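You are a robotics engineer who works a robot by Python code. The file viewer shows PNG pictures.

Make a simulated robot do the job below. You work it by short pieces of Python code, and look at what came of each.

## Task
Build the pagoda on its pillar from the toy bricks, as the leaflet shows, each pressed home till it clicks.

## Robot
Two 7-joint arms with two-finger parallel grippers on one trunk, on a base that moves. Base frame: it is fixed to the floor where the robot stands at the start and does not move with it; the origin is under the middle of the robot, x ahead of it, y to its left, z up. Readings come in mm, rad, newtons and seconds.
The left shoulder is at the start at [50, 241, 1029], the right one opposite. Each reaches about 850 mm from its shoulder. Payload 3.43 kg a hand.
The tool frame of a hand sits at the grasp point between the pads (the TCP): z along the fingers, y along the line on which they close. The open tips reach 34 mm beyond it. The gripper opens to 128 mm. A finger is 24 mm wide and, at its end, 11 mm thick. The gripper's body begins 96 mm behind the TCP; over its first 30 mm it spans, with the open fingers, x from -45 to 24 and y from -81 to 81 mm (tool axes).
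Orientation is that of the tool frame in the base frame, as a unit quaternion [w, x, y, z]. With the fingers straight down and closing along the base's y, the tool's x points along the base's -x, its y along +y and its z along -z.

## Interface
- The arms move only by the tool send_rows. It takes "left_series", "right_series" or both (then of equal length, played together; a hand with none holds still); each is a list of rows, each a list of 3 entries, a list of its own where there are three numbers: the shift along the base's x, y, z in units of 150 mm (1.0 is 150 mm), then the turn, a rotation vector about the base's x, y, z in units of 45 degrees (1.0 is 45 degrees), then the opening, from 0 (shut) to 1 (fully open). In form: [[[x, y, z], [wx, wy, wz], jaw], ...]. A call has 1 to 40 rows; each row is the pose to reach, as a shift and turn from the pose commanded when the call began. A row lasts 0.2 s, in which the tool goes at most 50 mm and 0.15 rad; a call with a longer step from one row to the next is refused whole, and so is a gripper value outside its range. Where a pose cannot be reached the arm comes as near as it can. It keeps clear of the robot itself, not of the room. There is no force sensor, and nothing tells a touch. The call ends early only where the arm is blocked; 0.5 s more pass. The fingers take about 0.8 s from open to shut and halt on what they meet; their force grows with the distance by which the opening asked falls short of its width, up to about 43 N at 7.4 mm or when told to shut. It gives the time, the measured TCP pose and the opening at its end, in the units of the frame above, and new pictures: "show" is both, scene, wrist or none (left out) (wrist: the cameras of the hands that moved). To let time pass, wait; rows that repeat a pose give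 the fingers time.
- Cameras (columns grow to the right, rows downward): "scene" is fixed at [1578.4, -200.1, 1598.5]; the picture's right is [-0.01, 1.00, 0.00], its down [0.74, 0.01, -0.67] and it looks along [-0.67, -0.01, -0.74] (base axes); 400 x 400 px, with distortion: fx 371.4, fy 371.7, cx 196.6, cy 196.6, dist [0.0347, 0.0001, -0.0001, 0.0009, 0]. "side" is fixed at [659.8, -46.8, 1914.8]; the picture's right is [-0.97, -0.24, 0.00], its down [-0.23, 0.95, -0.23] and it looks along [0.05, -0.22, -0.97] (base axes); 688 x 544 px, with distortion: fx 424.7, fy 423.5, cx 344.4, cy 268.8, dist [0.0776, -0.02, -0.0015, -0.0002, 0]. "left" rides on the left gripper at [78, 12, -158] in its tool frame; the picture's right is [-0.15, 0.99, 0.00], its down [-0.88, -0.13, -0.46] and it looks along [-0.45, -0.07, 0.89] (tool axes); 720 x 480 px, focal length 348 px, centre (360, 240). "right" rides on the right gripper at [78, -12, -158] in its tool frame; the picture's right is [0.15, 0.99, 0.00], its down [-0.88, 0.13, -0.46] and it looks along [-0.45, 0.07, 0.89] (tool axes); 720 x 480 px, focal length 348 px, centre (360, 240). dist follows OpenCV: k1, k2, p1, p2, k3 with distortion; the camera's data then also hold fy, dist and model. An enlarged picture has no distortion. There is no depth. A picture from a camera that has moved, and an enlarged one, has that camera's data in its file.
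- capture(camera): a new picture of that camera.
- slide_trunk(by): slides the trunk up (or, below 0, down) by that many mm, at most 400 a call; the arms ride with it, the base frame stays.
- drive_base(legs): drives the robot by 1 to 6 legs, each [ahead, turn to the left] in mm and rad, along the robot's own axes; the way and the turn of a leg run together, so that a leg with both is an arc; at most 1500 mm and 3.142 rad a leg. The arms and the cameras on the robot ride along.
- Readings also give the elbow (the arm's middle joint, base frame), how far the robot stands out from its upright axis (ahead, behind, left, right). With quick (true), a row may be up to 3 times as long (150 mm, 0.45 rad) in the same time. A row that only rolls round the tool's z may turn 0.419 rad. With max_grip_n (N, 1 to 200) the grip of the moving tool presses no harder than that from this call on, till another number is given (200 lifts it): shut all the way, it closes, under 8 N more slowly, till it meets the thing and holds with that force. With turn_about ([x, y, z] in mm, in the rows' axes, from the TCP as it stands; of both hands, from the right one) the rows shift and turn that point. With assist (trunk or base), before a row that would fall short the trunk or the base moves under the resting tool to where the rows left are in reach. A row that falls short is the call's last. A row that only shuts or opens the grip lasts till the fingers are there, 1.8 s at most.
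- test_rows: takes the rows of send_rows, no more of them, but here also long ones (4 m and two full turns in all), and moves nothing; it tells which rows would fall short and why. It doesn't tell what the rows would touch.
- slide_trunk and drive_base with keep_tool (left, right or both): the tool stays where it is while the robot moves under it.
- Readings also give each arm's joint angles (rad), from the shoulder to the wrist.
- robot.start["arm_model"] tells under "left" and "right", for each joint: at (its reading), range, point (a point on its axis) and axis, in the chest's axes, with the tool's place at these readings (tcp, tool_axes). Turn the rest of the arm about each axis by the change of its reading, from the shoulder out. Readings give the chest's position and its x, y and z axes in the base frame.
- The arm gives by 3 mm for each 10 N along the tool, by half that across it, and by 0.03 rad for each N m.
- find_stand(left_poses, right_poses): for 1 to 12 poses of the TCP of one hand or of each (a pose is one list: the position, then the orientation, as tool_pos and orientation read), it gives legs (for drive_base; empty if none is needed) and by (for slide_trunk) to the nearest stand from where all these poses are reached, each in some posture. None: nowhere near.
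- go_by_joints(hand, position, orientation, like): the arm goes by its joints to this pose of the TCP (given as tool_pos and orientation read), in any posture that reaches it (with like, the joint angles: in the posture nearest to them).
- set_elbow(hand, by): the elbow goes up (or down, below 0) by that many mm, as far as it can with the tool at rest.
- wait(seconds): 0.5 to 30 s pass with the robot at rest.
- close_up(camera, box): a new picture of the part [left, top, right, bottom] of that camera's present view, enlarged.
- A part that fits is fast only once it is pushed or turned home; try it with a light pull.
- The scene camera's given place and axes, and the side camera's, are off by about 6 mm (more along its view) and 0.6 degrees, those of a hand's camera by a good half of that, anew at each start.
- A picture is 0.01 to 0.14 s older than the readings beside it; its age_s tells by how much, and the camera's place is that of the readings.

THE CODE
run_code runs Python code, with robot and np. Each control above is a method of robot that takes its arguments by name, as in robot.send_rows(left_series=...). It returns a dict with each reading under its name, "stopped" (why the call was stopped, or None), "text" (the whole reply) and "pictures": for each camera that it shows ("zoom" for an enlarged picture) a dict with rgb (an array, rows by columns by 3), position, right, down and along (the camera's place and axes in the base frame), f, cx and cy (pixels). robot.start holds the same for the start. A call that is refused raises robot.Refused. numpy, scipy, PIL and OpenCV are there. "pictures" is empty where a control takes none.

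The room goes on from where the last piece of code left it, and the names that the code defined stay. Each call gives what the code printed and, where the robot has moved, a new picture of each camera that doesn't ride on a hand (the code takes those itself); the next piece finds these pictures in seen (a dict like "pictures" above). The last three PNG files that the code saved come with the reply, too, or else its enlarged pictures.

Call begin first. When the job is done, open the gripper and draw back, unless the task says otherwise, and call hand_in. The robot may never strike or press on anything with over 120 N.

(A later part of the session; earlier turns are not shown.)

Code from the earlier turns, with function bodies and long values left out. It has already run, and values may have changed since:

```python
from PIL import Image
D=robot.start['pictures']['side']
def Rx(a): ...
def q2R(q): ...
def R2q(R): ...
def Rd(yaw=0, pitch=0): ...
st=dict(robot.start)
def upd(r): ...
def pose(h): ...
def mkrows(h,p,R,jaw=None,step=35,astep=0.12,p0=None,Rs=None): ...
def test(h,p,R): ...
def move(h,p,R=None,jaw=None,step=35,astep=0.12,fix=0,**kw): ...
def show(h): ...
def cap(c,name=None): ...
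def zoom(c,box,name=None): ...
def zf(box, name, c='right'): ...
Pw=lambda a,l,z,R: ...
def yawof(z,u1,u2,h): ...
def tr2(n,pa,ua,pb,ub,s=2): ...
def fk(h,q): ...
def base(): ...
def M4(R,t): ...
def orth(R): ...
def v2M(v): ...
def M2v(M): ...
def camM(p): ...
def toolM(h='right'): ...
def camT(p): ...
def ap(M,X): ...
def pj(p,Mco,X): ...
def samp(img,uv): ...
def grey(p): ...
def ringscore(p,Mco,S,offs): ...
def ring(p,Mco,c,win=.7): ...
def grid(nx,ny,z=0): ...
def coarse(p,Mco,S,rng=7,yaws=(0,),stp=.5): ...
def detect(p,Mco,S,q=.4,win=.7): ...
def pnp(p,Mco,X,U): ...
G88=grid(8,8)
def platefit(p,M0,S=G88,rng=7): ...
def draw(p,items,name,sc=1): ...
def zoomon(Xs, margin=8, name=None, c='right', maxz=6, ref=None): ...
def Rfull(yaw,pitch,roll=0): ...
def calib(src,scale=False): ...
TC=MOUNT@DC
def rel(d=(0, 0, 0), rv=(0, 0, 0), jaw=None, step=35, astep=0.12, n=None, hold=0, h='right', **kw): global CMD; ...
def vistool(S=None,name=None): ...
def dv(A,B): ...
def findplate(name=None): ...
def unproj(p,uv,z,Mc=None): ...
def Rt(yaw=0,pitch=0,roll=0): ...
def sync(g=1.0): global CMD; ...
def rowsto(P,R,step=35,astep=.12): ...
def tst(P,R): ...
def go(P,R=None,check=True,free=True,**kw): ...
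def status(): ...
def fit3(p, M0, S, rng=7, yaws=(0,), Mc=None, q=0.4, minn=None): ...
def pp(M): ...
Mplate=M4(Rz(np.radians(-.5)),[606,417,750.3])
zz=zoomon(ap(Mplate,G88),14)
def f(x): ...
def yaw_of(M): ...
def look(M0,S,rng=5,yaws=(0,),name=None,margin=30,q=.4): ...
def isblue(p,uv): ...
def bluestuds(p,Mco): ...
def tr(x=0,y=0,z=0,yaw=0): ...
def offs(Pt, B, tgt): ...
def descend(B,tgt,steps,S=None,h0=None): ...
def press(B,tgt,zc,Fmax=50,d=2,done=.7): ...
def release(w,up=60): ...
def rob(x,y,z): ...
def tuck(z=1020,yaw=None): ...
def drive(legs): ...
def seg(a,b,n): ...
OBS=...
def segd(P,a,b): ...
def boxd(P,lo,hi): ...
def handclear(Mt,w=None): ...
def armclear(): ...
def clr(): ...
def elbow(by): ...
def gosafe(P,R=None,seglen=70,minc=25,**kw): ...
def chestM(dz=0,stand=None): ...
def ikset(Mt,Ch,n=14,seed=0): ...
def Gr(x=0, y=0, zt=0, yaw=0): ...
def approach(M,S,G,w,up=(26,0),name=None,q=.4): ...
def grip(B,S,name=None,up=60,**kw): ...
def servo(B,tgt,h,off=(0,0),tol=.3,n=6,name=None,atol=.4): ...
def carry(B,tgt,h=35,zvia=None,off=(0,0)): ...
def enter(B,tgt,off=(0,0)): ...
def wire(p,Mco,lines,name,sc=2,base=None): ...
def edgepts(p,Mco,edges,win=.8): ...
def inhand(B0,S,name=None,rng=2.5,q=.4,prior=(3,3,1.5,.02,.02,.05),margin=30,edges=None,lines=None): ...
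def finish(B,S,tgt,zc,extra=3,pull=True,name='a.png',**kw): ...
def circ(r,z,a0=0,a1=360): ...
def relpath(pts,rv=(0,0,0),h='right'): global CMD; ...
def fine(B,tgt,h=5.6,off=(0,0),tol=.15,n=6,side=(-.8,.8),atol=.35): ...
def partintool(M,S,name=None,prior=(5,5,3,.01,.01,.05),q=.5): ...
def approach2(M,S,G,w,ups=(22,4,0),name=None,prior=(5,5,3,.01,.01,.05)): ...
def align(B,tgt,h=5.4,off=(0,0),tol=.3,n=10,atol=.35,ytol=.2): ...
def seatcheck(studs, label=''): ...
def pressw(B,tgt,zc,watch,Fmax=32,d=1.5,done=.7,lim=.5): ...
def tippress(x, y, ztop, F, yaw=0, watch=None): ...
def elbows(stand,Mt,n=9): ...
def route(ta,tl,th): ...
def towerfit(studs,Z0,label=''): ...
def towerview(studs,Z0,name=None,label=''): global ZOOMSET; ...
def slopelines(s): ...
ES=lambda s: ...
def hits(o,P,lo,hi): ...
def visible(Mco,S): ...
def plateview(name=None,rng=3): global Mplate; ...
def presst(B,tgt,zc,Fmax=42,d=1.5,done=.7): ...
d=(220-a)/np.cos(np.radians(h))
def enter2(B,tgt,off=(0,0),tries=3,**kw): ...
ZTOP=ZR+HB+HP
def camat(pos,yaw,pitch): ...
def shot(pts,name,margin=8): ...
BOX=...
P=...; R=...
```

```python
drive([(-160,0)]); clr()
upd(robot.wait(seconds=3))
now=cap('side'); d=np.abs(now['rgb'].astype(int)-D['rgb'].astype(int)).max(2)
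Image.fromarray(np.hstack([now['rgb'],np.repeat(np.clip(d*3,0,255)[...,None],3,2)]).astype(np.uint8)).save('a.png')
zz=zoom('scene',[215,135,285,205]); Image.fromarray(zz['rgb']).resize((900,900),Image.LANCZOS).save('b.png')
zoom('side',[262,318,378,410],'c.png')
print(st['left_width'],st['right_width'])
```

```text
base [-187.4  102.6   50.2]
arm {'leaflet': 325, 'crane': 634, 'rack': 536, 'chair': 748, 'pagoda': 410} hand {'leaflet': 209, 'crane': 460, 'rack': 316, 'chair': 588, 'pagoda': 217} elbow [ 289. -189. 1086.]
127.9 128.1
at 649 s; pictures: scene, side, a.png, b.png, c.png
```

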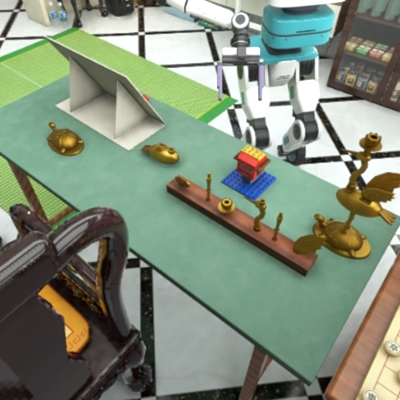

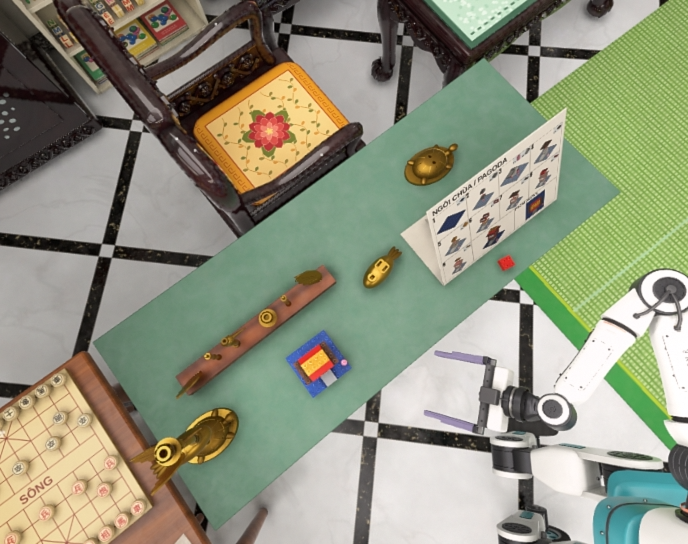

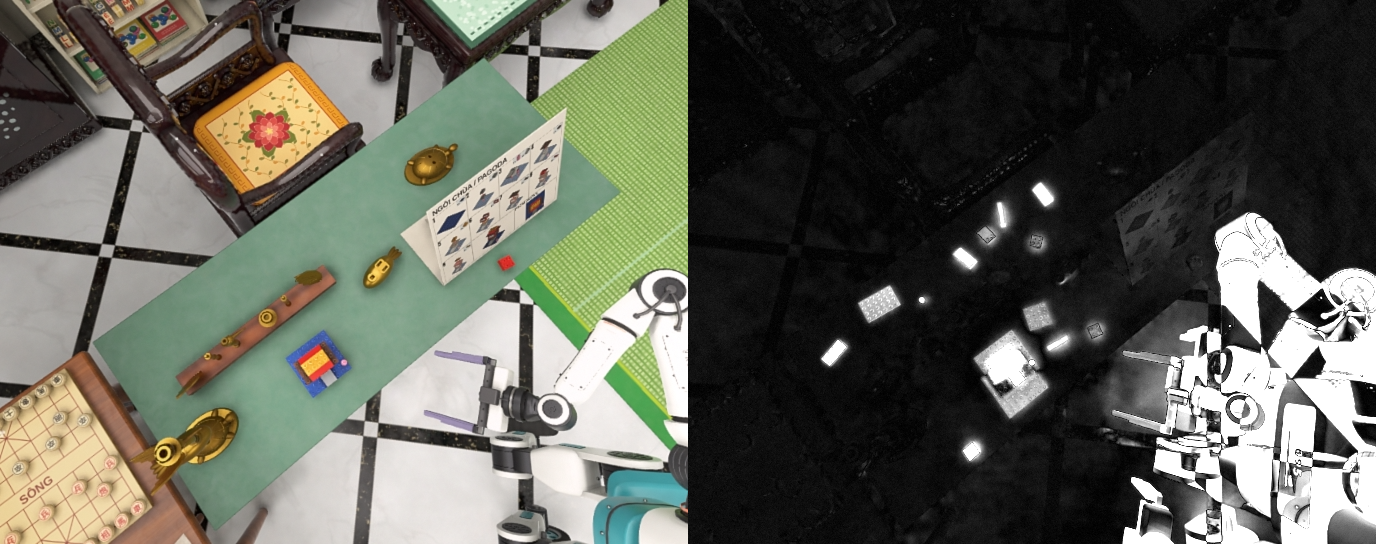

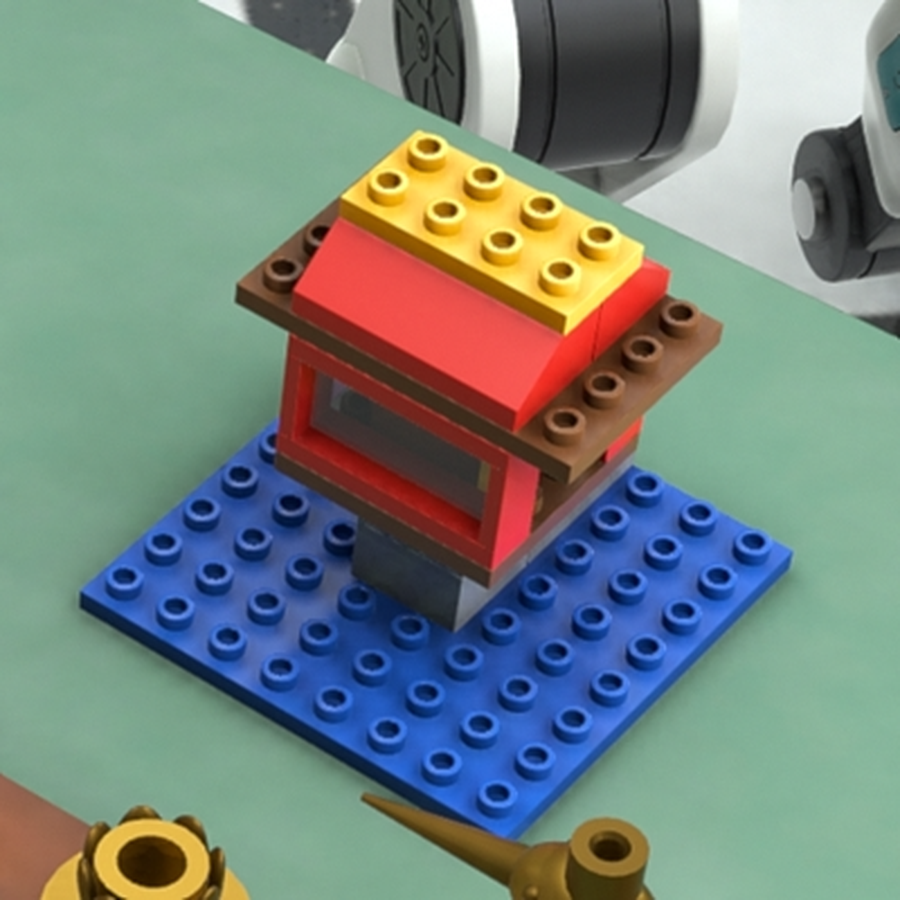

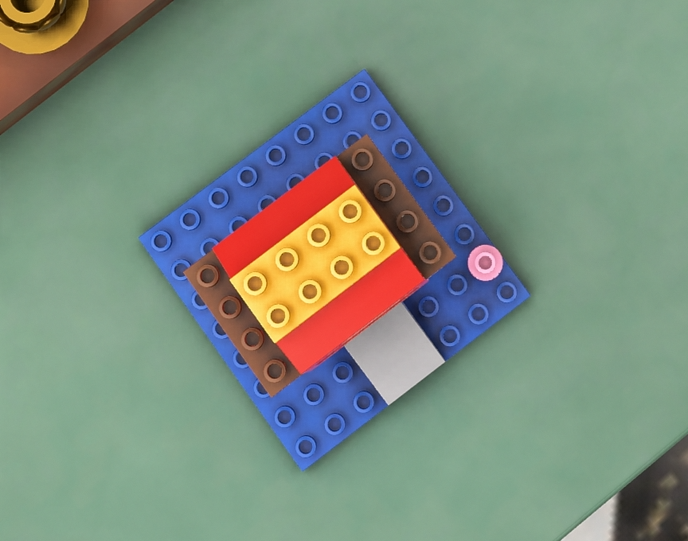

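Request:
hand_in()

```text
Handed in.
```

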